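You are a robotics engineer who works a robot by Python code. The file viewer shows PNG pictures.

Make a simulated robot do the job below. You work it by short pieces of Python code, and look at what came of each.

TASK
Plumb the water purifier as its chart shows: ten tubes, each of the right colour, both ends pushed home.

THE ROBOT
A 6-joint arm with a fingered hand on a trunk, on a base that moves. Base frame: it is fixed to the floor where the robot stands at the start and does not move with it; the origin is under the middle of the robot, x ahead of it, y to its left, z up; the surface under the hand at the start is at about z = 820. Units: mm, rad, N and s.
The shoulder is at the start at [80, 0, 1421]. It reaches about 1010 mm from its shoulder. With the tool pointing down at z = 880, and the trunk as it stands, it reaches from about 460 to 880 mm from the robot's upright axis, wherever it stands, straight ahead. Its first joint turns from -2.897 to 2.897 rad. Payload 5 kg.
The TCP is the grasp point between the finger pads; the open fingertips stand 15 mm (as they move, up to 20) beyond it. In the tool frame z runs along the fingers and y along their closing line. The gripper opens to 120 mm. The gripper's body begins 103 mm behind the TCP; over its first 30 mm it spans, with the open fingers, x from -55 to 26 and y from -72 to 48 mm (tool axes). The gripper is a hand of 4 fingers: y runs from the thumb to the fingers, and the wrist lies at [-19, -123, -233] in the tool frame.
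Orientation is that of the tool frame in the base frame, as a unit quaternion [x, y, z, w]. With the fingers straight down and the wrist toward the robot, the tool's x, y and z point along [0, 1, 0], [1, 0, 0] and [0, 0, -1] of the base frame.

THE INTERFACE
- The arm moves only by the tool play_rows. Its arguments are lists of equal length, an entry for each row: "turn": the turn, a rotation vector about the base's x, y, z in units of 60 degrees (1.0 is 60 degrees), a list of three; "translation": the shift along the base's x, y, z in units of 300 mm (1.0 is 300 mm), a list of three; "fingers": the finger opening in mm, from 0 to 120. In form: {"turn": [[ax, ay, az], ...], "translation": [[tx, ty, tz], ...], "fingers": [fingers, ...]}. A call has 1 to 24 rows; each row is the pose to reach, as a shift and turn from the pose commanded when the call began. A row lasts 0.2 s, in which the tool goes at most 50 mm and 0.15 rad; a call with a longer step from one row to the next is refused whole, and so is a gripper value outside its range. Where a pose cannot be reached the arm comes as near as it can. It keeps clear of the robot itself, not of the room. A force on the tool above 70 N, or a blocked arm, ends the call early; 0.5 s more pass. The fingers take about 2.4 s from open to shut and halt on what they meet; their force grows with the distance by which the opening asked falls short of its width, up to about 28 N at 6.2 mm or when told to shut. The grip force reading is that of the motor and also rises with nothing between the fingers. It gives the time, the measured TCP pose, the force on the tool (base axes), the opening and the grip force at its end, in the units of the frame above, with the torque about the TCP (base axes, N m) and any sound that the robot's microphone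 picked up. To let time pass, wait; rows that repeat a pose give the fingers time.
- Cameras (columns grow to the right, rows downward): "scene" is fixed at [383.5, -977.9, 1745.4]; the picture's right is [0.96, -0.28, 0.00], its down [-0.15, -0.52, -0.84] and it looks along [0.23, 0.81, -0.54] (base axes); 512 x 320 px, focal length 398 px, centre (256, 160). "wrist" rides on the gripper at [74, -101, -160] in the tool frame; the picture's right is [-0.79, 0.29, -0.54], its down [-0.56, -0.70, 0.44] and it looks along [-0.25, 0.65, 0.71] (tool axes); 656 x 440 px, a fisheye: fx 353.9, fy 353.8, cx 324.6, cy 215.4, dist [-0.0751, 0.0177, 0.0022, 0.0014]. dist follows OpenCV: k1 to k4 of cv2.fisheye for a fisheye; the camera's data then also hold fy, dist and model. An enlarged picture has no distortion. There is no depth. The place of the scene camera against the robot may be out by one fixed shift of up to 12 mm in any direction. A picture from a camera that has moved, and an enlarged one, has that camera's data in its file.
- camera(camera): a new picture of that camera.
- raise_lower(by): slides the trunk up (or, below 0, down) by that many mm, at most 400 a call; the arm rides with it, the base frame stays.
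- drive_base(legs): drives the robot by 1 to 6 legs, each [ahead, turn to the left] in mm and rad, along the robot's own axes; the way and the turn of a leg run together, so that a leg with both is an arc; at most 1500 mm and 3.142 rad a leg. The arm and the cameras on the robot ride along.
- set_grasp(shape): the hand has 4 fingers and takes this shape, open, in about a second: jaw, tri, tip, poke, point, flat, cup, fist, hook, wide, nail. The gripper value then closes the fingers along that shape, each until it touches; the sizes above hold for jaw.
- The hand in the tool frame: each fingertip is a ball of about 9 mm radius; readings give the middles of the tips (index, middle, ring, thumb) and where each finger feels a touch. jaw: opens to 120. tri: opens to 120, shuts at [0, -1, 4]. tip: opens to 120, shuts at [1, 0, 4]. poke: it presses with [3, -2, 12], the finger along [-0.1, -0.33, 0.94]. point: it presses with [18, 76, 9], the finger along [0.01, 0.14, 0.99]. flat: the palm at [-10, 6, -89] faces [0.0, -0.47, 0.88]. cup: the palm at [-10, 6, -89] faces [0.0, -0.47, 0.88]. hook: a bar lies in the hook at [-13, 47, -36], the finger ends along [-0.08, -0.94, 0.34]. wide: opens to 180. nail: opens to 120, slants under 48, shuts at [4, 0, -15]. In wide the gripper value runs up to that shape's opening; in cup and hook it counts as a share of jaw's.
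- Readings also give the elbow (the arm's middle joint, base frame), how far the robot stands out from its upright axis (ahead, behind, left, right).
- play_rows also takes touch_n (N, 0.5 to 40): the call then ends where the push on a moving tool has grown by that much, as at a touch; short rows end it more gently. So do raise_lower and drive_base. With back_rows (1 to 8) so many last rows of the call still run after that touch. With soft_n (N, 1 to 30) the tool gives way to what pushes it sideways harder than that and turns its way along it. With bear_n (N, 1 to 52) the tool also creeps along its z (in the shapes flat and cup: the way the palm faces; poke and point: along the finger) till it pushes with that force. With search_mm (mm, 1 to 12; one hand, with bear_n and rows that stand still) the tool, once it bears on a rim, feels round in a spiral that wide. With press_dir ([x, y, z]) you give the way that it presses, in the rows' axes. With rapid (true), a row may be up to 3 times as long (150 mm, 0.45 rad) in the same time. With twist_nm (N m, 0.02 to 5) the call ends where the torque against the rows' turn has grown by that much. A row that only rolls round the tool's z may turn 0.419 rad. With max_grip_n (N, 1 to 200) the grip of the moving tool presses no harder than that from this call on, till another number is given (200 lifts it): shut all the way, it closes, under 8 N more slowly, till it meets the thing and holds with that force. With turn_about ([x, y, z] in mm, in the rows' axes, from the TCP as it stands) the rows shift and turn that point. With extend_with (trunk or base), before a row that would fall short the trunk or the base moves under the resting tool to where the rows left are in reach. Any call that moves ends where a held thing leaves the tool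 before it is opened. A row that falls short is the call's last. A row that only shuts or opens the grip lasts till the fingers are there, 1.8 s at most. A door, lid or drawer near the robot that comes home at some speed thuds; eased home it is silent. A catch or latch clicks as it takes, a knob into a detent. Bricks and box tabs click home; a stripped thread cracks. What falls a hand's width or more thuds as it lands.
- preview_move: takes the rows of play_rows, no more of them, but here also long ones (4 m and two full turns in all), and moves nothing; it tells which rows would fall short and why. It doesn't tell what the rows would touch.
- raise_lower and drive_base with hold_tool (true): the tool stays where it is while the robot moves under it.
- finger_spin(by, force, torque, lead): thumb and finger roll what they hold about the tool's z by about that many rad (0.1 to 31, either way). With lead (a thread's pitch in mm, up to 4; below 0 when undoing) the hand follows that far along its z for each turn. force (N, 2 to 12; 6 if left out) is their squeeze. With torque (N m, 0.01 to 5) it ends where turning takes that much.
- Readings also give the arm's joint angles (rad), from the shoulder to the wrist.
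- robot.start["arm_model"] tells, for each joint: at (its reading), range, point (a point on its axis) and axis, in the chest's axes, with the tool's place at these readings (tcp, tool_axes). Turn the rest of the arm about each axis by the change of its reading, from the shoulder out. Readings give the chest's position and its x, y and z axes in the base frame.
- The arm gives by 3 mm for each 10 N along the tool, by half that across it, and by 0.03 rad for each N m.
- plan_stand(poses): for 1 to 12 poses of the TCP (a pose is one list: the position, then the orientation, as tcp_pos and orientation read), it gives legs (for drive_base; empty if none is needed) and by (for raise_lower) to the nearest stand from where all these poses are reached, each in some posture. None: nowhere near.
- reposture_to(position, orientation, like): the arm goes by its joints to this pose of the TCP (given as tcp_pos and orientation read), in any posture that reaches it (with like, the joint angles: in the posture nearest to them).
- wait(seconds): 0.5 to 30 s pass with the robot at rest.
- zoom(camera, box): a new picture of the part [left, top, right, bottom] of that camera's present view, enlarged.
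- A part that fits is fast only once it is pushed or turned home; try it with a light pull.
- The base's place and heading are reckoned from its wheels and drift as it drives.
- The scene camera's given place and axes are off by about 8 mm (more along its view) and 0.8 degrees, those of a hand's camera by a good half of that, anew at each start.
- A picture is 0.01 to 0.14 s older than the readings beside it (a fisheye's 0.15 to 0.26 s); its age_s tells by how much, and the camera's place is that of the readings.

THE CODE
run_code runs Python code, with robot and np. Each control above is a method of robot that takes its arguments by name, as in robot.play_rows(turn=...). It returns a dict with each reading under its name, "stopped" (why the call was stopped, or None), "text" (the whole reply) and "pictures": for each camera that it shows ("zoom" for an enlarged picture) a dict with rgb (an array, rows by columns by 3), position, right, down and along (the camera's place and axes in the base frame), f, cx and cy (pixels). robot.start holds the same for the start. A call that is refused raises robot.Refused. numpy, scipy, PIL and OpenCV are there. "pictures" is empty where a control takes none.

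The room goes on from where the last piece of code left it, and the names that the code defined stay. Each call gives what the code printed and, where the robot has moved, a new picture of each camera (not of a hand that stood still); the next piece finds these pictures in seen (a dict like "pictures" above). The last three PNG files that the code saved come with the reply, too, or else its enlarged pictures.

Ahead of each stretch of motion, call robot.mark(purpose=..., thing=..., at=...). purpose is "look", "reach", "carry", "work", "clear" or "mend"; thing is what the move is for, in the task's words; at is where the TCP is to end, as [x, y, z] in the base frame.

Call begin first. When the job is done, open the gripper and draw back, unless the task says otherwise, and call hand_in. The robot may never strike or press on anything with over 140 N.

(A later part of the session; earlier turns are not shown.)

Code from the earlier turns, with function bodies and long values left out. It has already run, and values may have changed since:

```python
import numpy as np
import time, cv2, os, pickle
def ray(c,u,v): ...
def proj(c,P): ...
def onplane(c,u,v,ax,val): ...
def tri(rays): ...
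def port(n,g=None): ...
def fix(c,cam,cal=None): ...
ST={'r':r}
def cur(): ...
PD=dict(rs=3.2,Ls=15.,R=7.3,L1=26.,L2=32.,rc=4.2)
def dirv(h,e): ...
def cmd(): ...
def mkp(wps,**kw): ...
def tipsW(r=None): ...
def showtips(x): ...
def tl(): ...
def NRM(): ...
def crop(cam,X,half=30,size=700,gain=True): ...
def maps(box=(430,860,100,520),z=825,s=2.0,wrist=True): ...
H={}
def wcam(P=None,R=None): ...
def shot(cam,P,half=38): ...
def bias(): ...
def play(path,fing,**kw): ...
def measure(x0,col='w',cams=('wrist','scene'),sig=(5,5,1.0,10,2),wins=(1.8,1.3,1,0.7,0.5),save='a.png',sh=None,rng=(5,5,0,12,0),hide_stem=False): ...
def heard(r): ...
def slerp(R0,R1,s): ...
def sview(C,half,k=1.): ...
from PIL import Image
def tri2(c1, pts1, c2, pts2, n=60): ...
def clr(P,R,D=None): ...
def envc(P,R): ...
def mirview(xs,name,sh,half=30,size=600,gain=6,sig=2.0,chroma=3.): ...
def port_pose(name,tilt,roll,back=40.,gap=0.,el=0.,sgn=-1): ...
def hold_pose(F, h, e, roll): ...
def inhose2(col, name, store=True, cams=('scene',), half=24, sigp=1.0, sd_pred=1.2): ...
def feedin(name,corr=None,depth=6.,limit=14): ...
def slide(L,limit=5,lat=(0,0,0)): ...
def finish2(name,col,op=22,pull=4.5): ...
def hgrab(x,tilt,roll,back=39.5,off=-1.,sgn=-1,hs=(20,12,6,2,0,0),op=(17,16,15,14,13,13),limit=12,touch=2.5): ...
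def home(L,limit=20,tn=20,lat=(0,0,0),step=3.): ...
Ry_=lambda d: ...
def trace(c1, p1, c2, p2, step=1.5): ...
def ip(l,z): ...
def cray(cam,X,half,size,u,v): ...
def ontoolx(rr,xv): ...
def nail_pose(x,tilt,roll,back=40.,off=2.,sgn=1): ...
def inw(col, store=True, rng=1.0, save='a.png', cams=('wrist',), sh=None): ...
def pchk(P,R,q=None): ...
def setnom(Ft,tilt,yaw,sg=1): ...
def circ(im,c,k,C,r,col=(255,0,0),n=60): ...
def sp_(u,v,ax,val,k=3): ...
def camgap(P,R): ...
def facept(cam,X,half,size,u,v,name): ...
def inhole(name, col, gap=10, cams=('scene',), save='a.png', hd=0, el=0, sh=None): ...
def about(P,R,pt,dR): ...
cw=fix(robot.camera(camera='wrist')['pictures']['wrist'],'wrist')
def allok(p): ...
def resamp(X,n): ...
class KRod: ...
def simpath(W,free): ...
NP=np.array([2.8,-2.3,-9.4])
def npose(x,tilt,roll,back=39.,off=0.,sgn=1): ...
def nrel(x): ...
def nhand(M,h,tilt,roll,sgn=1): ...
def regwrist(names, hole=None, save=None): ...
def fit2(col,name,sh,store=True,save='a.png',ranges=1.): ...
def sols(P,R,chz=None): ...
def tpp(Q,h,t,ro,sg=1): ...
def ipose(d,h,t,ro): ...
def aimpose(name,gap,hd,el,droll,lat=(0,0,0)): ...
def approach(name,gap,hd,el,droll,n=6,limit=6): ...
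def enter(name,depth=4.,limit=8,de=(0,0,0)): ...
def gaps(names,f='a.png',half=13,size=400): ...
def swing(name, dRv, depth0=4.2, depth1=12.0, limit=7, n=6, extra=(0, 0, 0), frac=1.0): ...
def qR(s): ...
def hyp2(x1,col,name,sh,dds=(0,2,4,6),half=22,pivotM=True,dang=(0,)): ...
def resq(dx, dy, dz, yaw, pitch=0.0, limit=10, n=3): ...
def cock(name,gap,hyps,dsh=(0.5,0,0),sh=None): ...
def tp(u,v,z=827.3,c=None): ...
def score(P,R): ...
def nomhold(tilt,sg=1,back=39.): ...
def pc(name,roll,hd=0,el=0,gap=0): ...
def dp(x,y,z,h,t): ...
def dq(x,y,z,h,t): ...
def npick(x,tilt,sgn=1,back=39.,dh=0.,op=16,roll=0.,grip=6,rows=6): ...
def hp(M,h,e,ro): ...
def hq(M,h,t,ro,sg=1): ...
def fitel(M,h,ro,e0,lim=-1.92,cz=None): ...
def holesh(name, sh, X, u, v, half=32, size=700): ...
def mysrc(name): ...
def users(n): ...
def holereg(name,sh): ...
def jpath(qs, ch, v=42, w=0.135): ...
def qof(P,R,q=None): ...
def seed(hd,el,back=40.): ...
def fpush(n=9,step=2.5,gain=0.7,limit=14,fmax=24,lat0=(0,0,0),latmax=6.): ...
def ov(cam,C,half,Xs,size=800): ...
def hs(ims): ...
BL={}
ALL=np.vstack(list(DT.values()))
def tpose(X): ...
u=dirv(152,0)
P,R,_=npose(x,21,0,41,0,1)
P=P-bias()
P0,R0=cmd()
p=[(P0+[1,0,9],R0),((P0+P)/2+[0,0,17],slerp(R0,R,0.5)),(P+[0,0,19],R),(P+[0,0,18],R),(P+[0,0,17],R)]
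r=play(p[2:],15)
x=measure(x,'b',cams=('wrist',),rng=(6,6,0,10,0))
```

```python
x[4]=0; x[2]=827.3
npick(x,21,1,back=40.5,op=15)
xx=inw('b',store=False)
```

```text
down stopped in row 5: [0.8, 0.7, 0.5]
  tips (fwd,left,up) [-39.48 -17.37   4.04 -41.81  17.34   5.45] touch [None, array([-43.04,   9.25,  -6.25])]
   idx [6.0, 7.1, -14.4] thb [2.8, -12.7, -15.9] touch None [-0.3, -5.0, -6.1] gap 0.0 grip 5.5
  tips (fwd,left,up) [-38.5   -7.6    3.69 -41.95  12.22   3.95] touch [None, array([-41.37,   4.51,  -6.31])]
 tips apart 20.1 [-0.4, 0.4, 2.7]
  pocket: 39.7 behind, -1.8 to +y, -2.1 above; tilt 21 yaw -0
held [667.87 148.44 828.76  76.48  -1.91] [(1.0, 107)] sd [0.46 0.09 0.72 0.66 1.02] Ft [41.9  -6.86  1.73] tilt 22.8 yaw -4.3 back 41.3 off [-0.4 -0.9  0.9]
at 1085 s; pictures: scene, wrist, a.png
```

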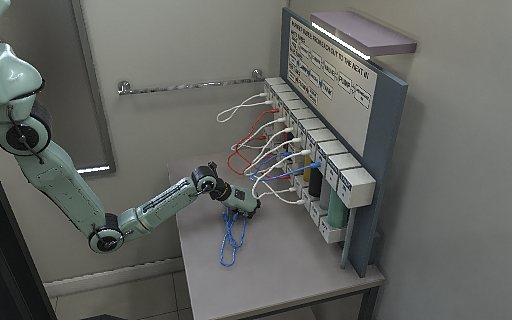

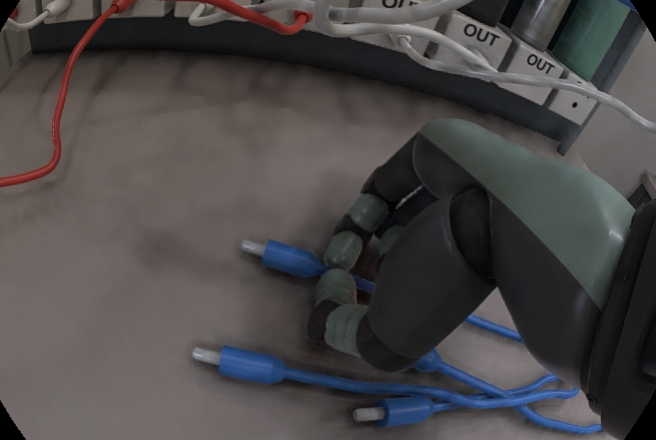

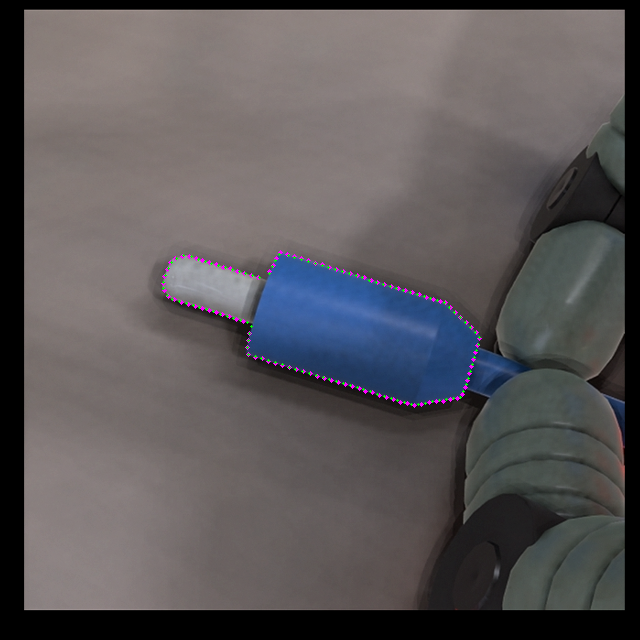

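```python
H['Ft'],H['at']=cur()[1].T@(xx[:3]-cur()[0]),cur()[1].T@dirv(xx[3],xx[4])
P0,R0=cmd(); M0=P0+R0@NP+bias(); print(M0)
for M,h,ro,e0 in [((575,70,935),50,20,5),((555,50,1040),25,70,20),((555,50,1140),15,95,35),((565,40,1240),5,100,50),((590,-70,1245),-20,100,50),((625,-145,1235),-40,98,50),((635,-150,1150),-40,98,45),((645,-140,1040),-30,92,25),((680,-110,955),-15,80,8)]:
    e=fitel(M,h,ro,e0); 
    if e is None: print(M,'none'); continue
    print(M,h,ro,e,pchk(*hp(M,h,e,ro)),sols(*hp(M,h,e,ro))[:1])
```

```text
[659.78 108.5  825.18]
(575, 70, 935) 50 20 11 [576.  73. 925.] tubes [322, 198, 281, 95, 185, 78, 124, 50] env 90  [ 0.01  0.19  2.25  0.13 -1.88  1.06] D 395 [[0.01, 0.19, 2.25, 0.13, -1.88, 1.06, 161]]
(555, 50, 1040) 25 70 35 [ 555.   59. 1036.] tubes [350, 227, 335, 111, 222, 85, 147, 66] env 156  [ 0.41  0.25  2.15  1.09 -1.9   1.6 ] D 427 [[0.41, 0.25, 2.15, 1.09, -1.9, 1.6, 158]]
(555, 50, 1140) 15 95 35 [ 554.   60. 1139.] tubes [351, 244, 371, 142, 244, 87, 172, 83] env 234  [ 0.45  0.38  2.08  1.46 -1.88  1.94] D 449 [[0.45, 0.38, 2.08, 1.46, -1.88, 1.94, 148]]
(565, 40, 1240) 5 100 50 [ 565.   50. 1240.] tubes [374, 274, 424, 192, 290, 136, 215, 133] env 243  [ 0.47  0.45  2.17  1.5  -1.66  1.95] D 421 [[0.47, 0.45, 2.17, 1.5, -1.66, 1.95, 142]]
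(590, -70, 1245) -20 100 50 [ 594.  -61. 1245.] tubes [469, 353, 491, 236, 369, 154, 271, 147] env 233  [ 0.64  0.42  2.27  1.26 -1.55  2.04] D 391 [[0.64, 0.42, 2.27, 1.26, -1.55, 2.04, 160]]
(625, -145, 1235) -40 98 50 [ 632. -138. 1235.] tubes [528, 399, 530, 264, 413, 157, 306, 153] env 204  [ 0.63  0.39  2.3   0.9  -1.42  2.11] D 379 [[0.63, 0.39, 2.3, 0.9, -1.42, 2.11, 164]]
(635, -150, 1150) -40 98 45 [ 642. -143. 1150.] tubes [522, 384, 492, 240, 369, 123, 247, 111] env 192  [ 0.63  0.25  2.21  0.93 -1.32  1.99] D 409 [[0.63, 0.25, 2.21, 0.93, -1.32, 1.99, 180]]
(645, -140, 1040) -30 92 25 [ 651. -132. 1039.] tubes [513, 373, 453, 223, 326, 117, 196, 91] env 146  [ 0.62  0.26  2.04  0.93 -1.54  2.06] D 461 [[0.62, 0.26, 2.04, 0.93, -1.54, 2.06, 163]]
(680, -110, 955) -15 80 8 [ 684. -101.  951.] tubes [495, 348, 418, 197, 282, 100, 140, 66] env 81  [ 0.51  0.42  1.75  0.78 -1.8   2.01] D 541 [[0.51, 0.42, 1.75, 0.78, -1.8, 2.01, 134]]
at 1085 s; pictures: none, as the robot has not moved
```

```python
robot.mark(purpose='carry',thing='blue tube to LAMP OUT',at=[565,50,1240])
p0=[(P0+[0,0,z],R0) for z in (5,13,22)]
wp=[hp((625,92,880),66,3,4),hp((572,70,940),52,14,22),hp((555,55,1040),28,36,68),hp((555,55,1140),15,44,95),hp((565,45,1240),5,54,100)]
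p=p0+mkp(wp,v=36,w=0.125,start=p0[-1]); print(len(p),allok(p)); print([min(clr(*a)) for a in p])
assert allok(p)
r=play(p[:12],0,max_grip_n=6); tl(); print(r['stopped'],r['wrist_force'],heard(r)); rest=p[12:]
Image.fromarray(sview((600,30,900),220)).save('b.png')
```

```text
23 True
[37, 32, 28, 33, 36, 36, 36, 43, 45, 47, 47, 49, 51, 55, 59, 62, 65, 68, 77, 92, 110, 123, 129]
   idx [5.5, 8.1, -13.8] thb [2.8, -12.7, -15.9] touch None None gap 0.0 grip 3.4
None [-0.2, 0.0, -0.6] []
at 1089 s; pictures: scene, wrist, b.png
```

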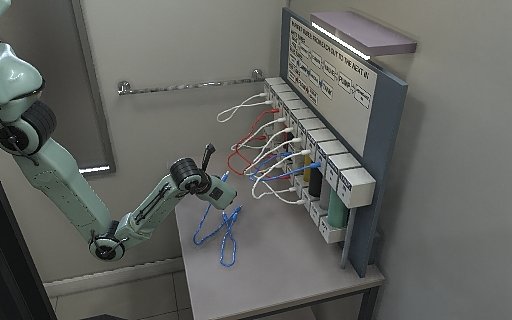

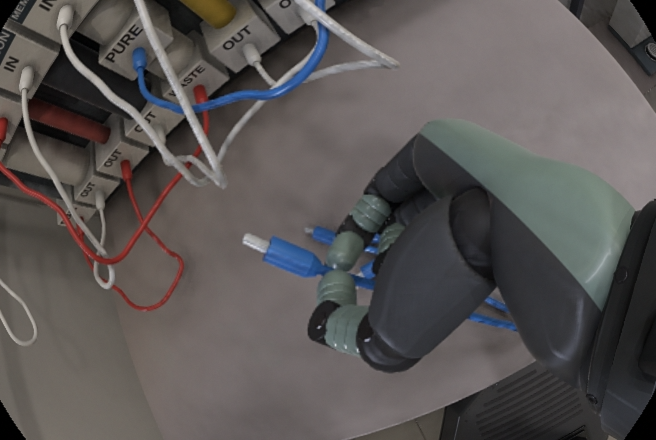

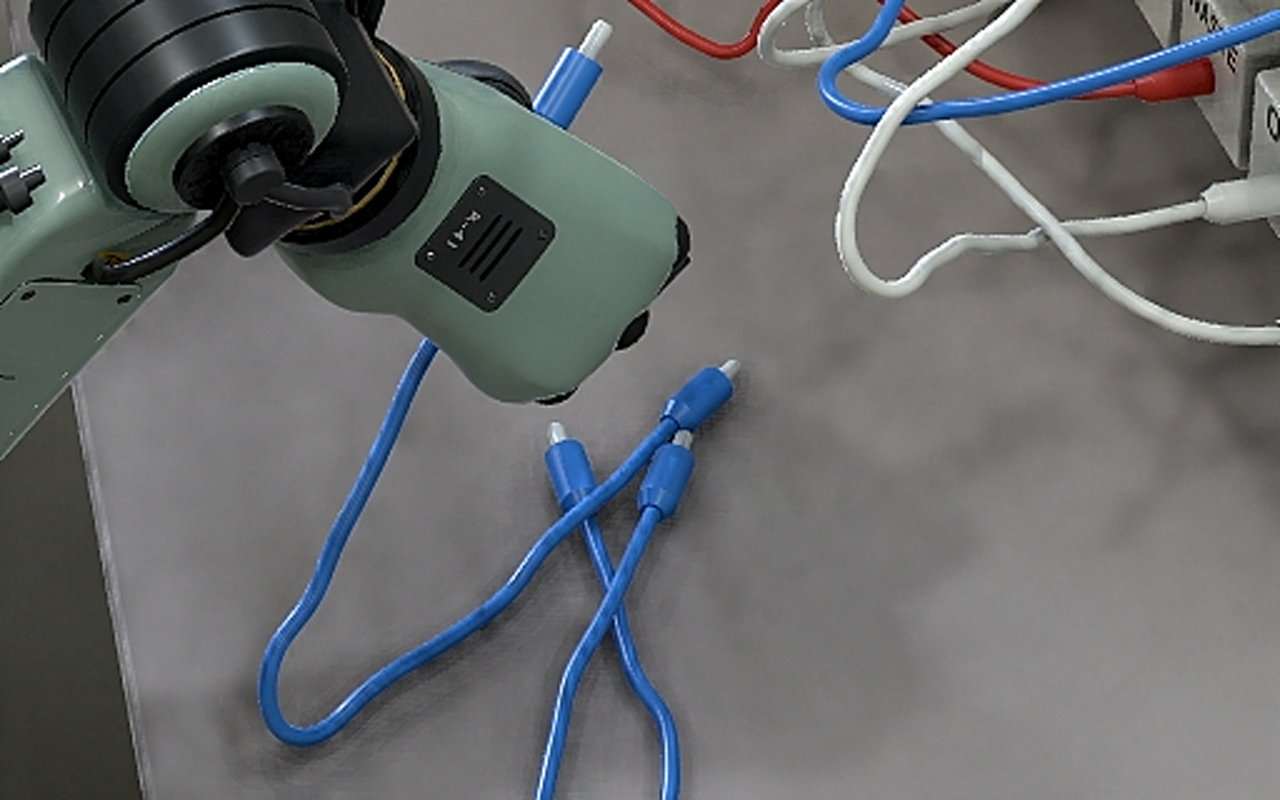

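```python
wp=[hp((565,58,1060),26,38,72),hp((590,62,1150),16,46,95),hp((612,66,1245),8,56,100)]
p=mkp(wp,v=36,w=0.125); print(len(p),allok(p),[min(clr(*a)) for a in p]); assert allok(p)
r=play(p,0,max_grip_n=6); tl(); print(r['stopped'],r['wrist_force'],heard(r))
Image.fromarray(sview((600,50,1000),300)).save('b.png'); xx=inw('b',store=False)
```

```text
12 True [49, 49, 50, 52, 53, 50, 48, 54, 64, 79, 93, 99]
   idx [5.5, 8.1, -13.8] thb [2.8, -12.7, -15.9] touch None None gap 0.0 grip 3.1
None [0.1, 0.0, -0.8] []
held [ 631.96   60.91 1277.37    1.33   57.47] [(0.86, 110)] sd [0.25 0.99 0.16 2.08 0.35] Ft [42.2  -9.06 -0.67] tilt 19.5 yaw -6.4 back 41.1 off [-0.4 -2.2  0.5]
at 1092 s; pictures: scene, wrist, b.png, a.png
```

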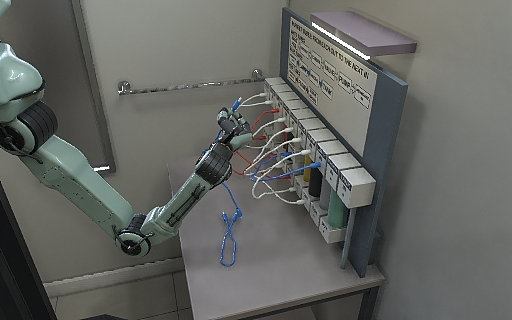

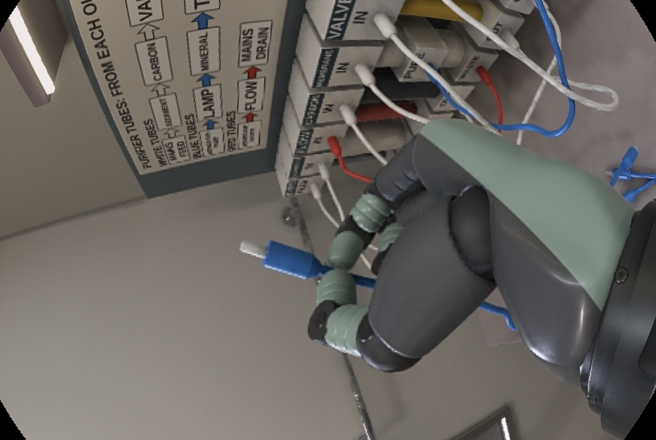

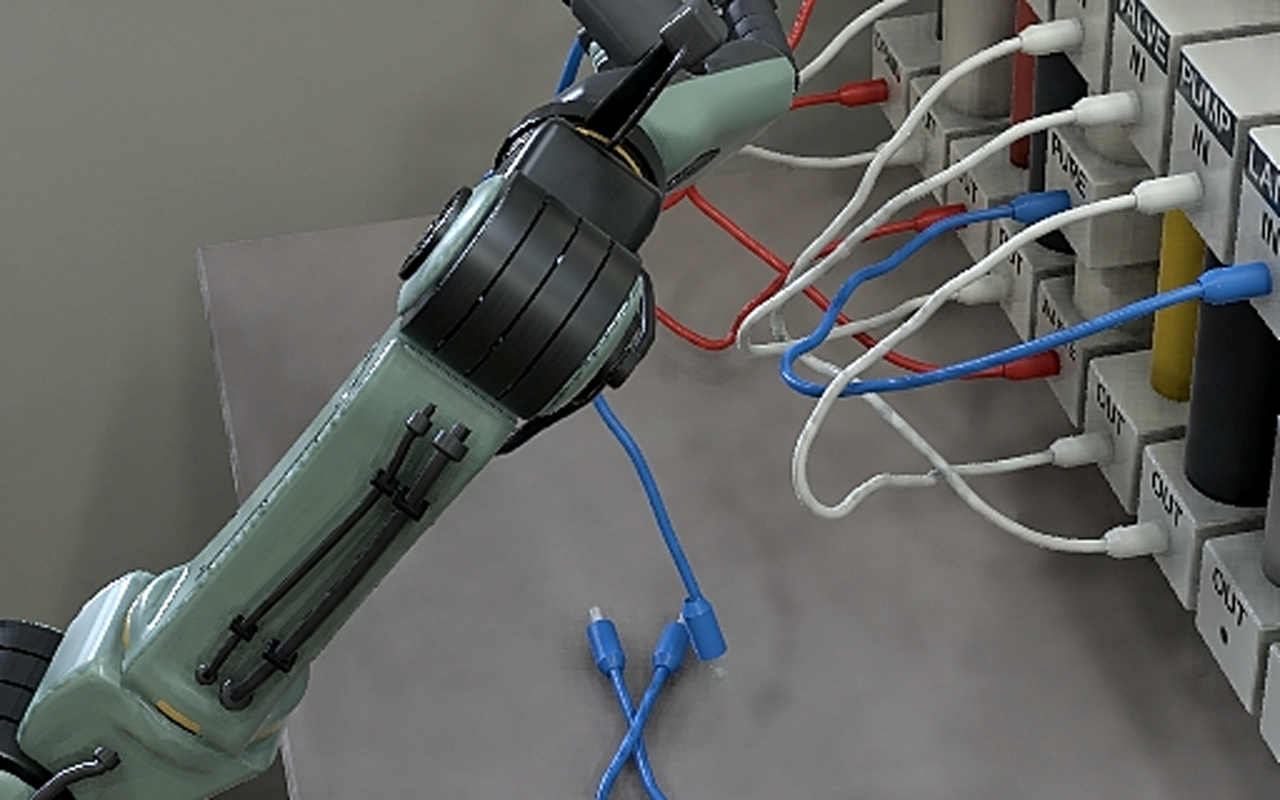

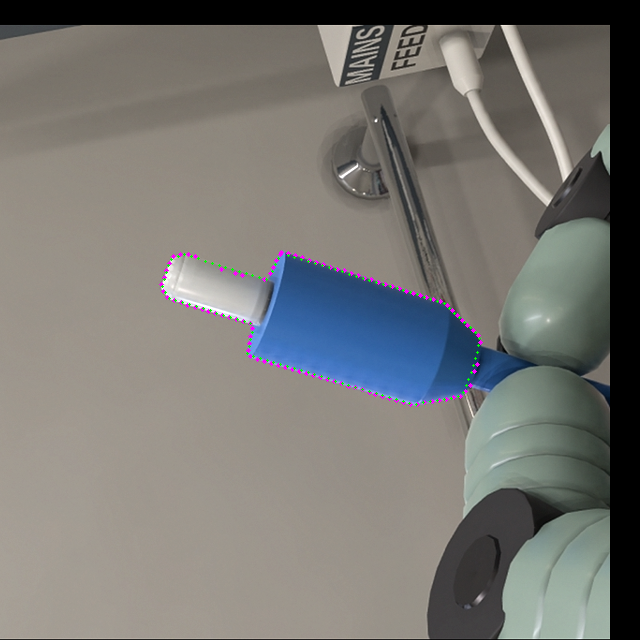

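```python
a,ca,ka=ov('scene',(630,40,900),110,[]); b,cb,kb=ov('wrist',(630,40,880),110,[])
Image.fromarray(hs([a,b])).save('b.png'); print(cur()[0])
```

```text
[ 610.4   75.9 1243.1]
at 1095 s; pictures: b.png
```

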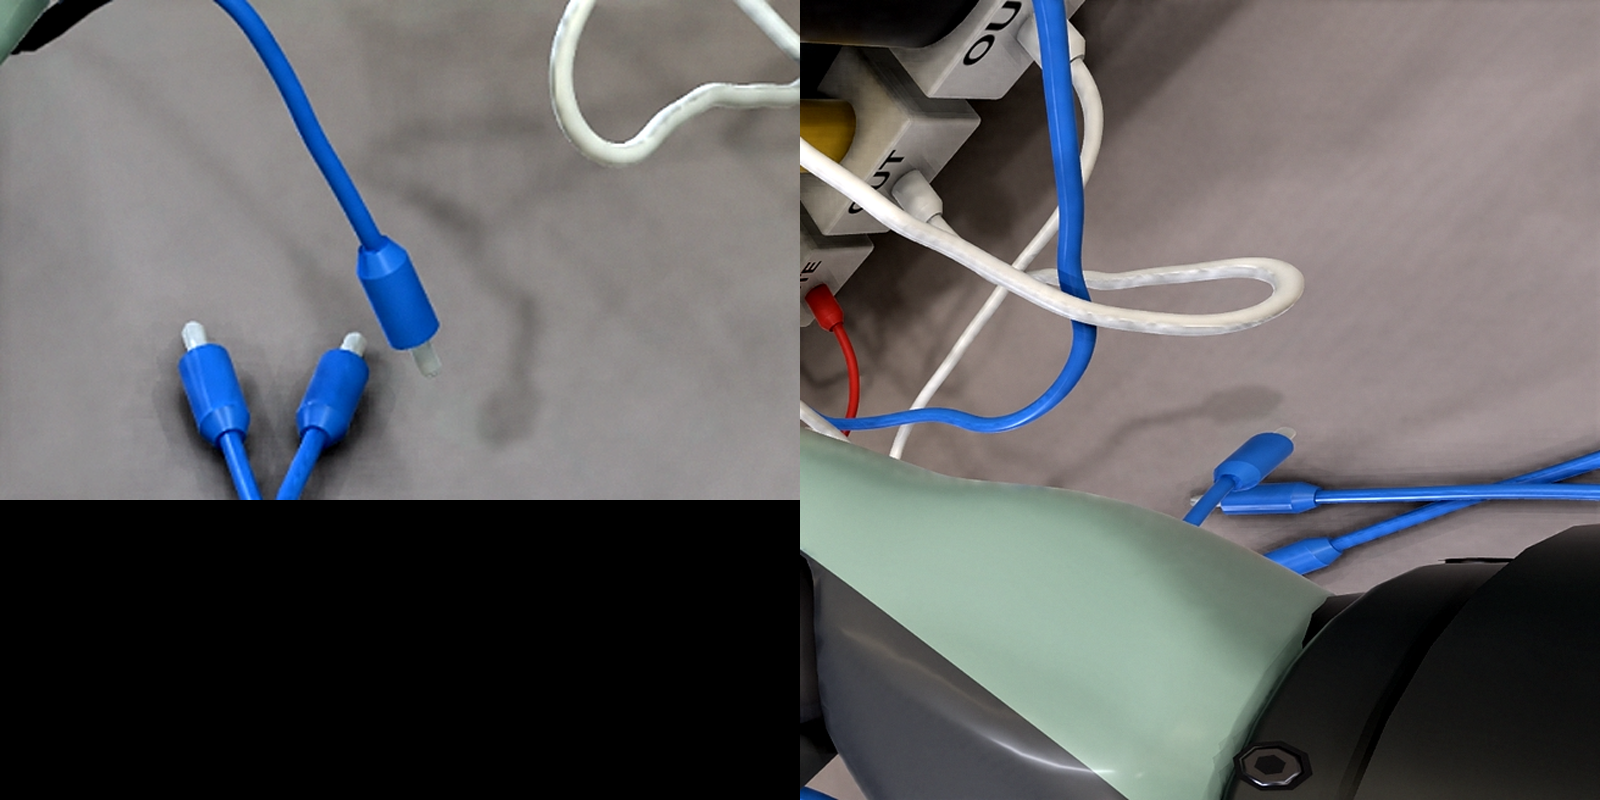

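```python
def t2(ua,ub): return tri([ray(ca,*(np.array(ua)/ka)),ray(cb,*((np.array(ub)-[800,0])/kb))])
A=t2((430,372),(1290,432)); B=t2((374,247),(1226,485)); print(A,B); d=A[0]-B[0]; print(np.degrees(np.arctan2(d[1],d[0])),np.degrees(np.arcsin(d[2]/np.linalg.norm(d))),np.linalg.norm(d))
```

```text
(array([635.52,  36.52, 858.71]), [np.float64(1.9066878851037496), np.float64(1.9066878851037798)]) (array([622.62,  48.61, 896.15]), [np.float64(2.415321610782042), np.float64(2.415321610782084)])
-43.14387753983661 -64.73403818750117 41.4015624907441
at 1095 s; pictures: none, as the robot has not moved
```

```python
H['Ft'],H['at']=cur()[1].T@(xx[:3]-cur()[0]),cur()[1].T@dirv(xx[3],xx[4])
robot.mark(purpose='carry',thing='blue tube to LAMP OUT',at=[760,-83,910])
wp=[hp((608,-50,1250),2,57,100),hp((640,-150,1245),0,57,100),hp((660,-172,1215),0,56,100),hp((662,-170,1130),0,50,98)]
p=mkp(wp,v=32,w=0.12); print(len(p),allok(p),[min(clr(*a)) for a in p]); assert allok(p)
r=play(p,0,max_grip_n=6); tl(); print(r['stopped'],r['wrist_force'],heard(r))
Image.fromarray(sview((680,-170,930),260)).save('b.png')
```

```text
13 True [100, 103, 114, 126, 133, 138, 144, 146, 140, 129, 120, 117, 116]
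   idx [6.1, 8.6, -14.1] thb [2.8, -12.7, -15.9] touch None None gap 0.0 grip 3.1
None [0.4, -0.2, -0.6] []
at 1098 s; pictures: scene, wrist, b.png
```

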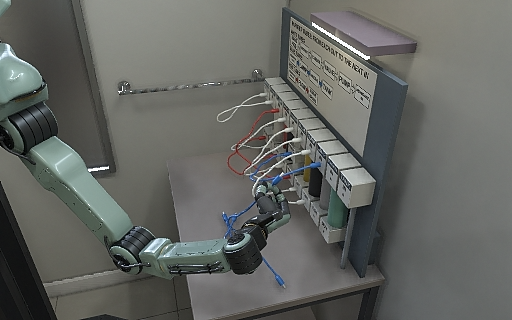

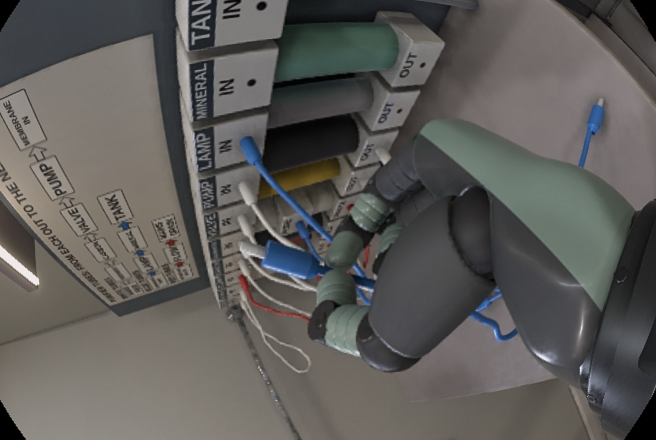

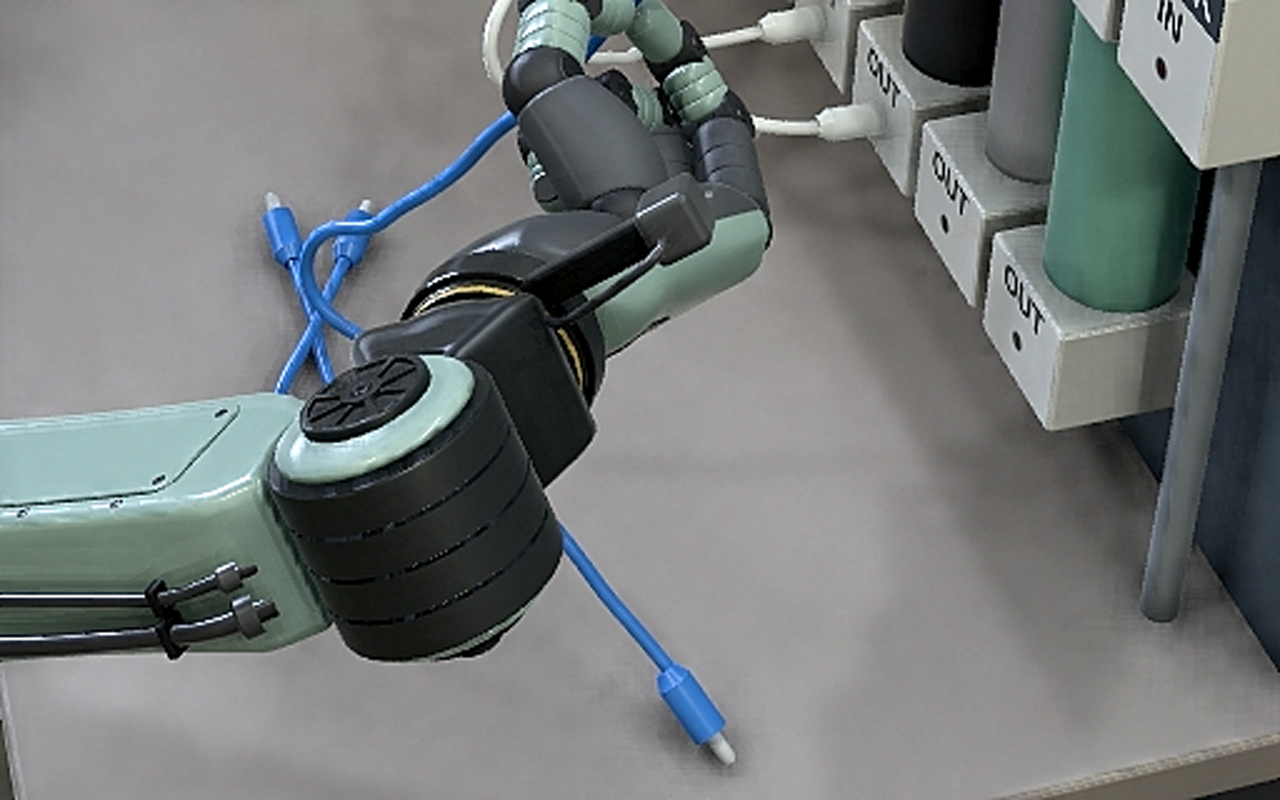

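```python
cs_=fix(seen['scene'],'scene') if False else shot('scene',np.array([680,-170,930.]),260); k_=1280/cs_['rgb'].shape[1]
print(onplane(cs_,730/k_,760/k_,2,823), onplane(cs_,1000/k_,800/k_,2,820))
cw=fix(wcam(),'wrist') if False else shot('wrist',np.array([620,-170,900.]),230); print(cw['rgb'].shape)
a,ca,ka=ov('scene',(640,-170,900),200,[]); b,cb,kb=ov('wrist',(640,-190,870),190,[])
Image.fromarray(hs([a,b])).save('b.png')
```

```text
[ 689.79 -265.53  823.  ] [ 785.4  -308.78  820.  ]
Traceback (most recent call last):
  File "code626", line 3, in <module>
    cw=fix(wcam(),'wrist') if False else shot('wrist',np.array([620,-170,900.]),230); print(cw['rgb'].shape)
                                         ~~~~^^^^^^^^^^^^^^^^^^^^^^^^^^^^^^^^^^^^^^^
  File "code64", line 8, in shot
    return fix(zoom_at(cam,P,hw,c0),cam)
               ~~~~~~~^^^^^^^^^^^^^
  File "code11", line 6, in zoom_at
    return Z(cam,[round(u-half),round(v-hv),round(u+half),round(v+hv)])
  File "code85", line 7, in Z
    c=robot.zoom(camera=cam,box=[int(b) for b in box])['pictures']['zoom']
      ~~~~~~~~~~^^^^^^^^^^^^^^^^^^^^^^^^^^^^^^^^^^^^^^
Refused: -26 is not a number from 0 to 440
at 1098 s; pictures: 2754_zoom.png
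```

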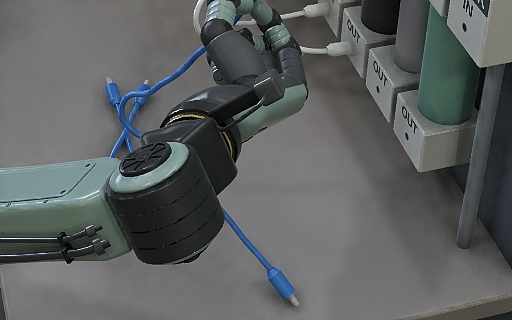

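```python
cw=fix(robot.camera(camera='wrist')['pictures']['wrist'],'wrist')
print('U',tri([ray(cs_,307/k_,265/k_),ray(cw,499,337)]))
print('tip',tri([ray(cs_,730/k_,760/k_),ray(cw,602,99)])); print('rear',tri([ray(cs_,668/k_,668/k_),ray(cw,591,134)])); print('leg',tri2(cs_,np.array([(565,535),(620,605)])/k_,cw,[(591,134),(582,168),(570,200)]))
print(cur()[0])
```

```text
U (array([561.51, -95.45, 970.61]), [np.float64(6.134971274457905), np.float64(6.134971274457839)])
tip (array([ 688.26, -265.23,  822.95]), [np.float64(1.5520535385728784), np.float64(1.5520535385726044)])
rear (array([ 670.  , -235.87,  848.88]), [np.float64(2.8693915182323493), np.float64(2.869391518232461)])
[226. 214.] [ 637.7 -208.9  903.8] 0.0
[248. 242.] [ 654.4 -229.1  881.4] 0.0
leg [[ 637.69 -208.92  903.76]
 [ 654.38 -229.07  881.41]]
[ 664.  -159.6 1125.7]
at 1098 s; pictures: none, as the robot has not moved
```

```python
wp=[hp((664,-128,1095),-4,43,96),hp((668,-108,1030),-8,29,92),hp((682,-100,985),-8,18,86)]
p=mkp(wp,v=30,w=0.12); print(len(p),allok(p),[min(clr(*a)) for a in p]); assert allok(p)
tipd=lambda P,R:round(np.linalg.norm(ALL-(P+R@(H['Ft']+14*H['at'])),axis=1).min())
print([tipd(*a) for a in p])
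r=play(p,0,max_grip_n=6); tl(); print(r['stopped'],r['wrist_force'],heard(r))
Image.fromarray(sview((680,-170,880),240)).save('b.png')
```

```text
8 True [110, 96, 86, 76, 71, 68, 64, 62]
[137, 116, 92, 74, 68, 77, 90, 96]
   idx [6.1, 8.6, -14.1] thb [2.8, -12.7, -15.9] touch None None gap 0.0 grip 2.7
None [-0.4, 0.4, 0.6] []
at 1101 s; pictures: scene, wrist, b.png
```

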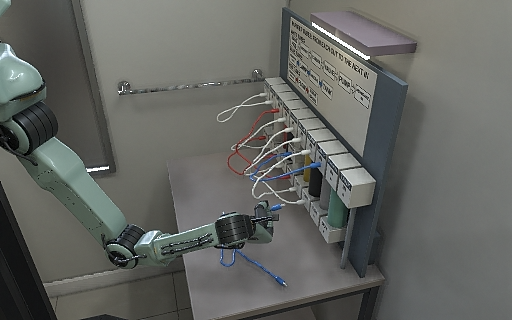

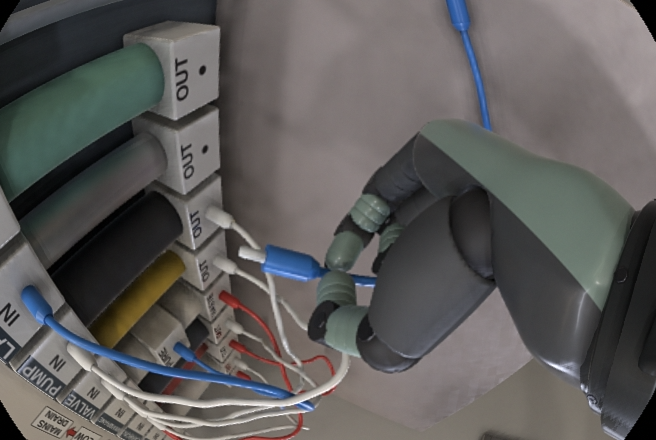

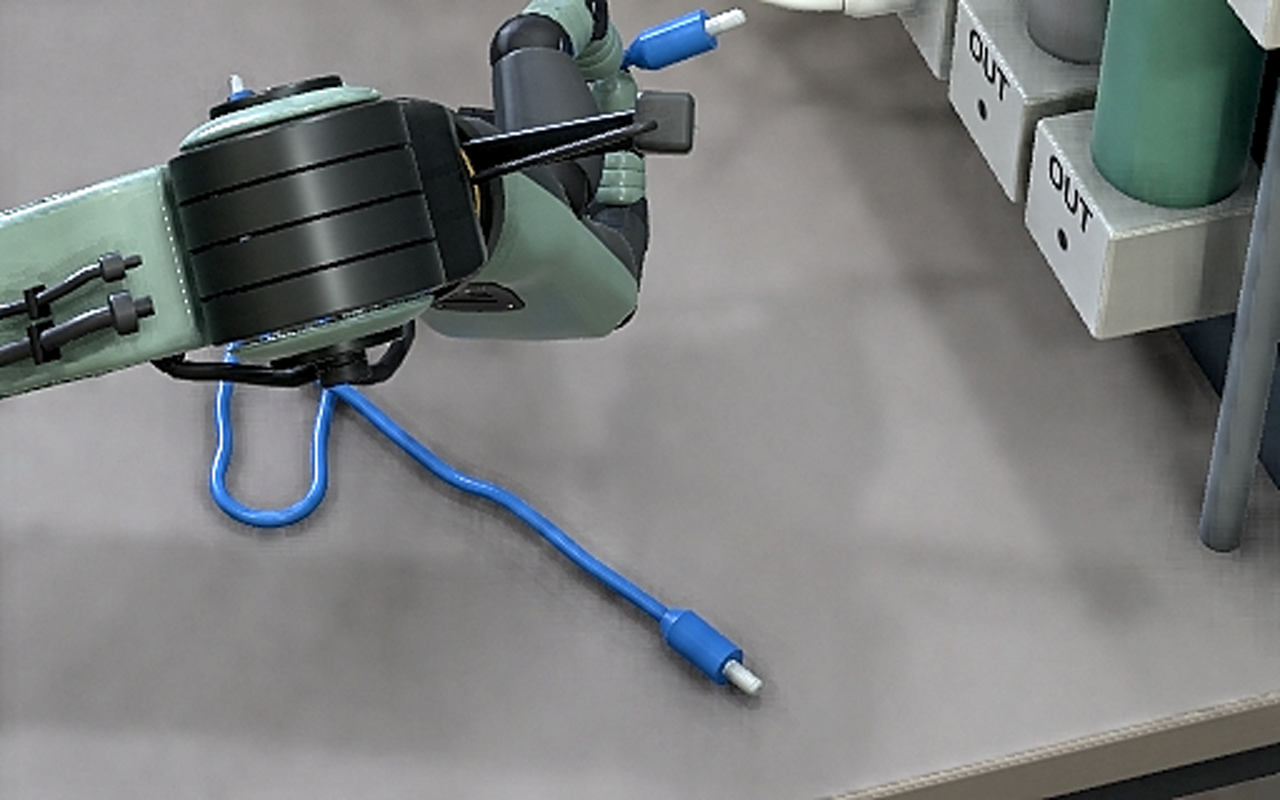

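```python
wp=[hp((700,-80,950),-12,10,84),hp((728,-68,925),-12,4,80)]
p=mkp(wp,v=24,w=0.1); print(len(p),allok(p),[min(clr(*a)) for a in p],[tipd(*a) for a in p],[envc(*a) for a in p]); assert allok(p)
r=play(p,0,max_grip_n=6); tl(); print(r['stopped'],r['wrist_force'],heard(r))
maps((500,860,-330,50),825,1.8,wrist=False)
```

```text
6 True [60, 54, 47, 44, 48, 51] [99, 102, 104, 94, 85, 81] [103, 92, 78, 65, 57, 54]
   idx [6.1, 8.6, -14.1] thb [2.8, -12.7, -15.9] touch None None gap 0.0 grip 3.1
None [0.4, -0.2, -0.3] []
at 1102 s; pictures: scene, wrist, map.png
```

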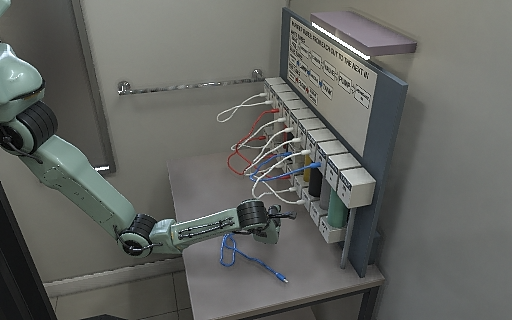

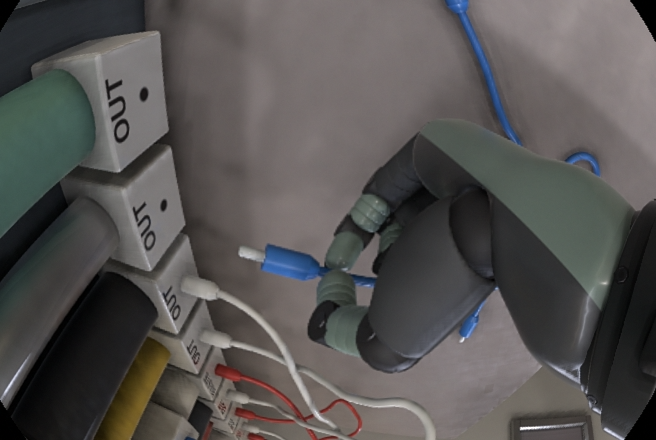

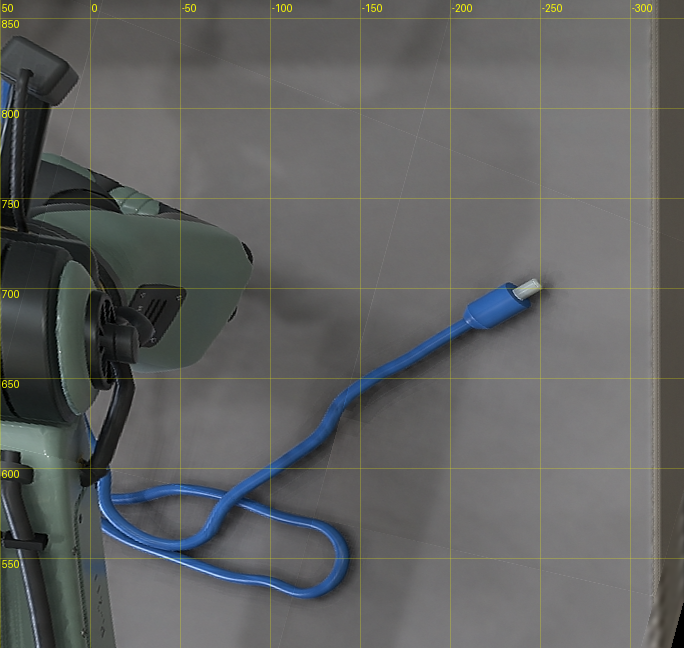

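```python
xx=inw('b',store=True,save=None)
sh=regwrist(['b6','b5'],'b7'); print(sh)
P1,R1=hold_pose(port('b7')-NRM()*(14+17),-3,1,72); P1=P1-sh+bias()*0
print(pchk(P1,R1),camgap(P1,R1))
p=mkp([(P1,R1)],v=20,w=0.08); assert allok(p); print([min(clr(*a)) for a in p])
r=play(p+p[-1:],0,max_grip_n=6); tl(); print(r['stopped'],r['wrist_force'],heard(r))
xx=inw('b',store=True,save=None); sh=regwrist(['b6','b5'],'b7'); print(sh); x=fit2('b','b7',sh)
```

```text
held [767.55 -80.34 931.26  -9.87   6.21] [(0.89, 109)] sd [0.22 0.68 0.64 0.9  0.8 ] Ft [ 42.1  -11.68  -0.61] tilt 21.2 yaw -8.8 back 41.3 off [-0.3 -3.3 -0.5]
   b6 (0.91, 92) [ 1.7  -0.5   0.14] [-1.15 -0.14]
   b5 (0.89, 91) [ 1.48 -0.11  0.8 ] [-0.24  0.48]
   hole [ 0.   -2.63  2.36] 0.36675849804589183 1.9315942196444253
[ 0.88 -1.77  1.37]
[776. -66. 901.] tubes [466, 318, 364, 184, 214, 88, 62, 81] env 41  [ 0.35  0.74  1.15  0.6  -1.79  1.84] D 670 45.8
[54, 60, 65, 62, 62]
   idx [5.5, 8.1, -14.1] thb [2.8, -12.7, -15.9] touch None None gap 0.0 grip 2.7
None [-0.2, 0.9, -0.8] []
held [817.29 -82.6  907.35  -5.57   0.76] [(0.99, 110)] sd [0.08 0.58 0.7  0.78 0.94] Ft [ 42.45 -10.11  -0.79] tilt 18.7 yaw -7.7 back 41.5 off [-0.6 -2.2  0.9]
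   b6 (0.93, 81) [ 2.07 -0.85  0.22] [-1.35  0.2 ]
   b5 (0.89, 82) [ 2.11 -0.36  0.76] [-0.89  1.06]
[ 1.85 -2.07  1.39]
fit [817.86 -88.02 913.33 -13.28  10.83] [(1.0, 95), (1.0, 54)] sd [0.09 0.24 0.27 0.61 0.63] sh [ 1.85 -2.07  1.39] tip-port [-17.    -8.4    5.79] tilt 7.9 yaw -14.6
at 1104 s; pictures: scene, wrist, a.png
```

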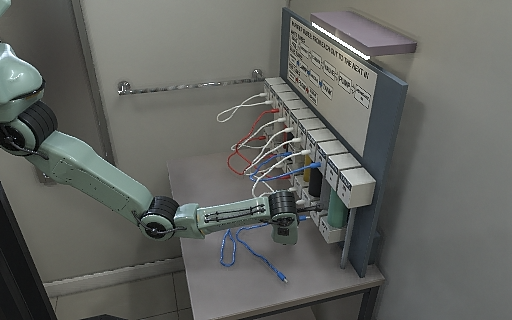

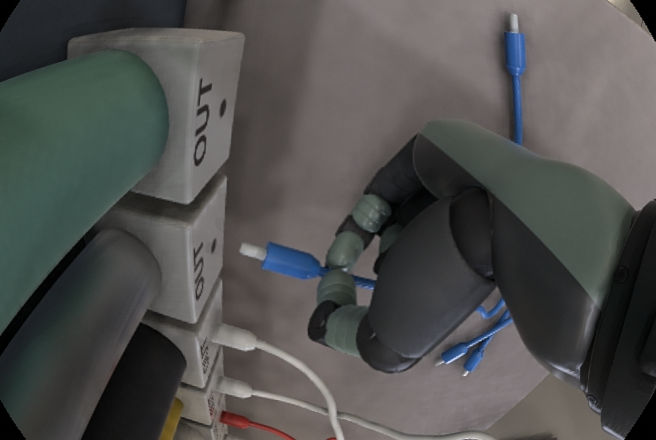

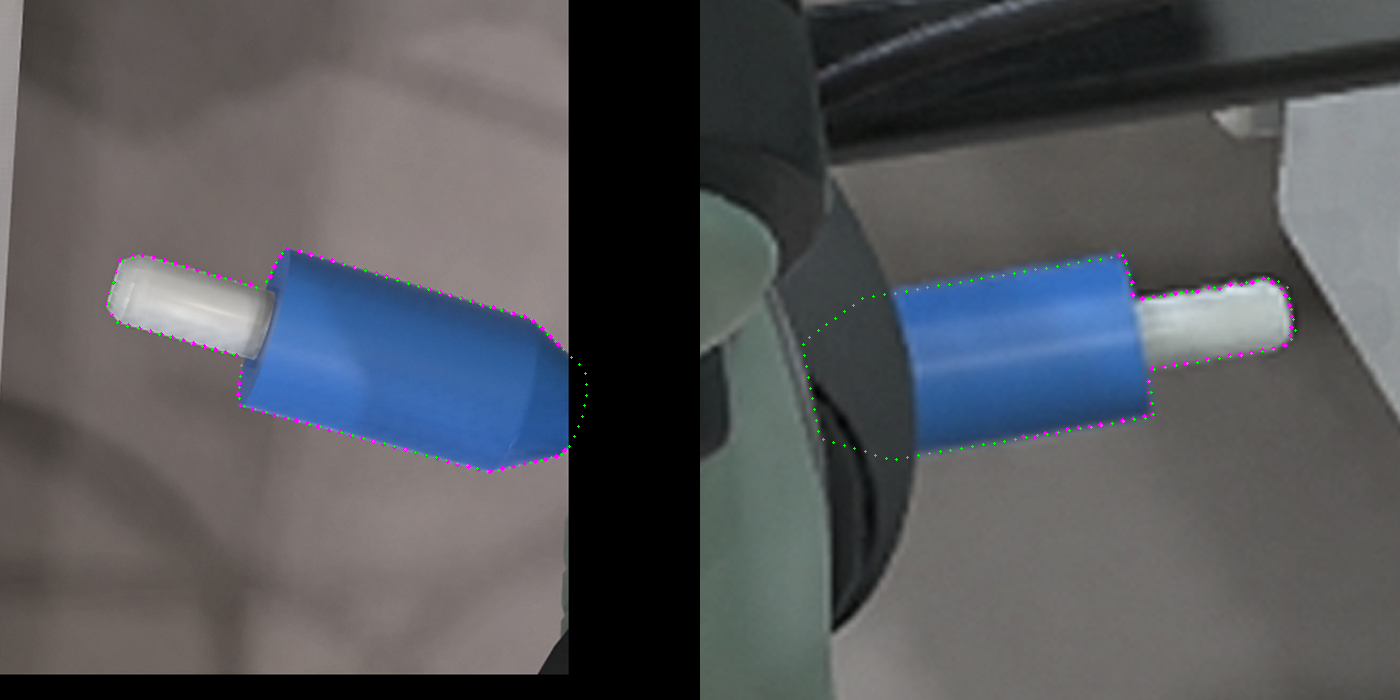

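```python
xa=xx.copy(); xa[:3]+=sh; xb=x.copy()
w=shot('wrist',xx[:3]-8*dirv(xx[3],xx[4]),30); w['position']=w['position']+sh; print(w['position'])
ims=[]
for xh in (xa,xb):
    a=dirv(xh[3],xh[4]); v=w['position']-xh[:3]; print('view angle %.1f dist %.1f'%(np.degrees(np.arcsin(a@v/np.linalg.norm(v))),np.linalg.norm(v)))
    m_=proj(w,xa[:3]-8*a)[0]; k=w['f']/np.linalg.norm(v); size=800; sc=size/(2*24*w['f']/np.linalg.norm(w['position']-xa[:3])); Mx=np.array([[sc,0,size/2-sc*m_[0]],[0,sc,size/2-sc*m_[1]]])
    im=cv2.warpAffine(w['rgb'],Mx,(size,size),flags=cv2.INTER_CUBIC); im=np.clip(im.astype(float)*1.5,0,255).astype(np.uint8)
    e1=np.cross(a,[0,0,1]); e1/=np.linalg.norm(e1); e2=np.cross(a,e1); t=np.linspace(0,2*np.pi,40)
    for s_,rad in ((0,PD['R']),(-PD['L1'],PD['R']),(-PD['L2'],PD['rc']),(0,PD['rs'])):
        X=xh[:3]+s_*a+rad*(np.cos(t)[:,None]*e1+np.sin(t)[:,None]*e2)
        for u_,v_ in proj(w,X)@Mx[:,:2].T+Mx[:,2]: cv2.circle(im,(int(u_),int(v_)),1,(0,255,0),-1)
    ims.append(im)
Image.fromarray(np.hstack(ims)).save('a.png'); sh2=holereg('b7',sh); print(sh2)
```

```text
[ 799.01 -204.7  1055.16]
view angle -1.9 dist 190.4
view angle 10.9 dist 184.6
  hole [  130    49    92   240 13168] corr [0.14 0.03 0.07]
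[ 1.99 -2.05  1.46]
at 1104 s; pictures: a.png, b.png
```

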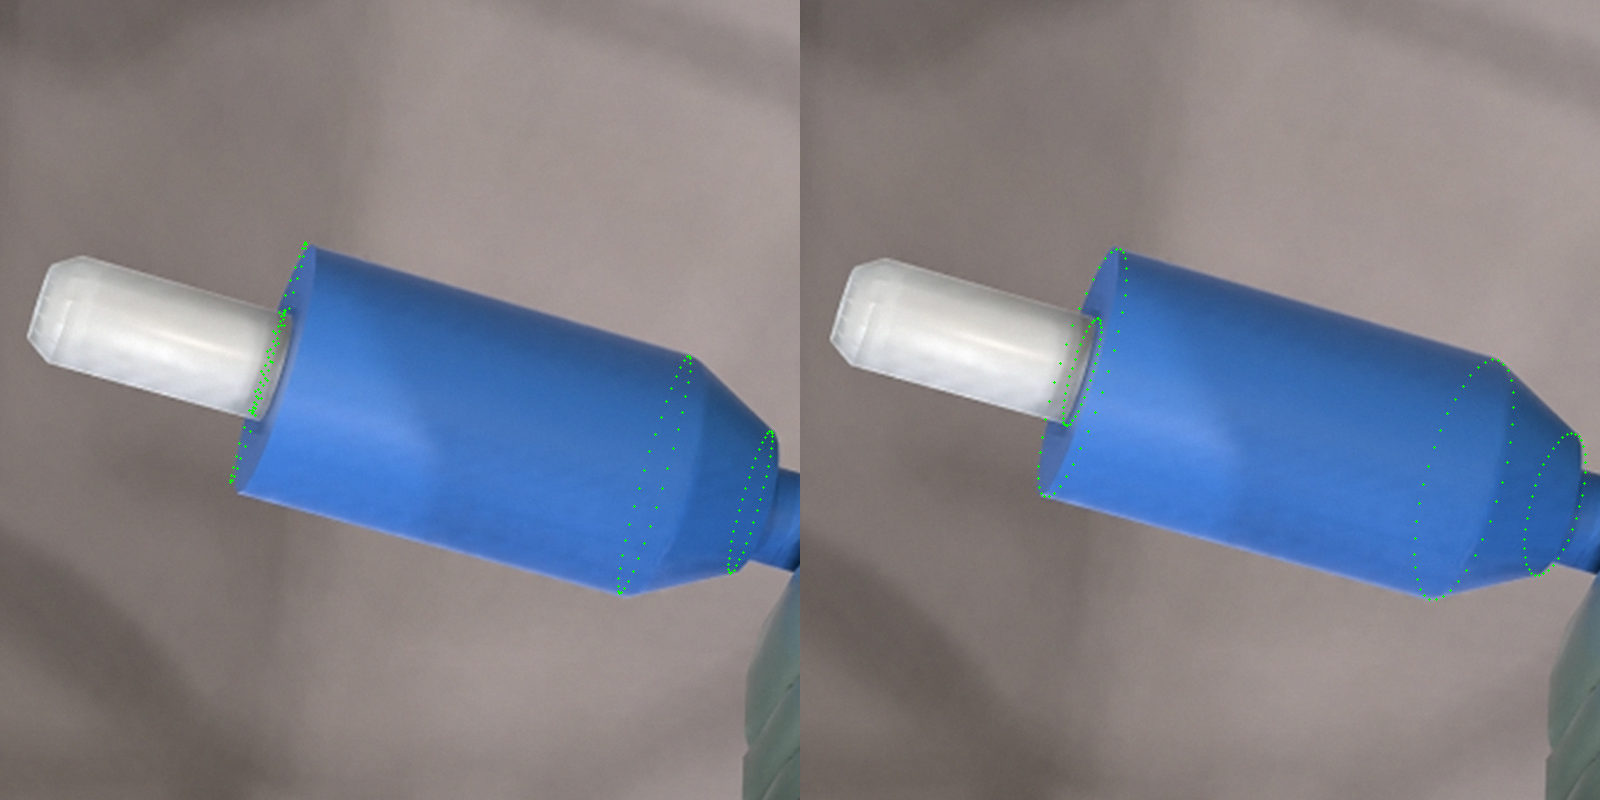

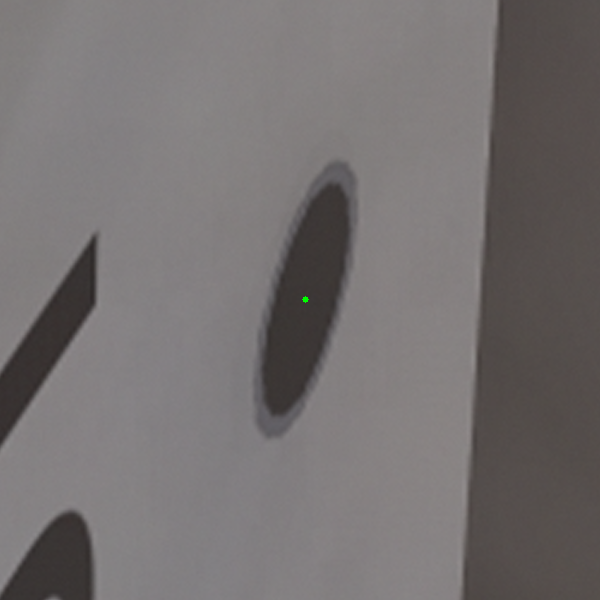

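```python
sh=sh2
for hd,el,dr in ((-13,10.8,0),(-9,7,0),(-9,5,0),(-6,3,0),(-9,5,6),(-9,3,6)):
    P1,R1=aimpose('b7',4,hd,el,dr); 
    # the pose at home with this hand orientation
    m=np.array(ST['r']['fingertips'])[[0,3]].mean(0); Ph_=port('b7')-[36,0,0]-R1@m
    print(hd,el,dr,'tilt-to-axis %.1f yaw %.1f'%(np.degrees(np.arcsin(R1[0,2])),np.degrees(np.arcsin(R1[0,1]))),'home: cam',camgap(Ph_,R1),pchk(Ph_,R1))
```

```text
-13 10.8 0 tilt-to-axis 24.1 yaw -8.8 home: cam 16.9 [814. -69. 903.] tubes [468, 326, 366, 196, 213, 82, 62, 103] env 9  [ 0.34  0.87  0.91  0.58 -1.69  1.79] D 705
-9 7 0 tilt-to-axis 19.0 yaw -11.2 home: cam 13.3 [813. -69. 903.] tubes [468, 327, 366, 197, 213, 81, 62, 105] env -4  [ 0.33  0.97  0.72  0.57 -1.71  1.72] D 726
-9 5 0 tilt-to-axis 18.3 yaw -13.1 home: cam 11.5 [812. -69. 903.] tubes [469, 327, 366, 198, 213, 81, 62, 105] env -3  [ 0.33  1.01  0.65  0.56 -1.71  1.72] D 732
-6 3 0 tilt-to-axis 14.7 yaw -14.1 home: cam 4.4 [811. -69. 903.] tubes [468, 327, 366, 198, 213, 81, 62, 107] env -6  [ 0.33  1.11  0.43  0.54 -1.66  1.63] D 746
-9 5 6 tilt-to-axis 18.1 yaw -12.1 home: cam 24.5 [812. -68. 904.] tubes [472, 330, 370, 200, 216, 97, 63, 107] env 11  [ 0.36  1.05  0.51  0.66 -1.66  1.65] D 742
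-9 3 6 tilt-to-axis 17.5 yaw -14.0 home: cam 23.6 [812. -68. 905.] tubes [472, 331, 370, 201, 216, 97, 63, 107] env 12  [ 0.36  1.11  0.39  0.65 -1.64  1.63] D 748
at 1104 s; pictures: none, as the robot has not moved
```

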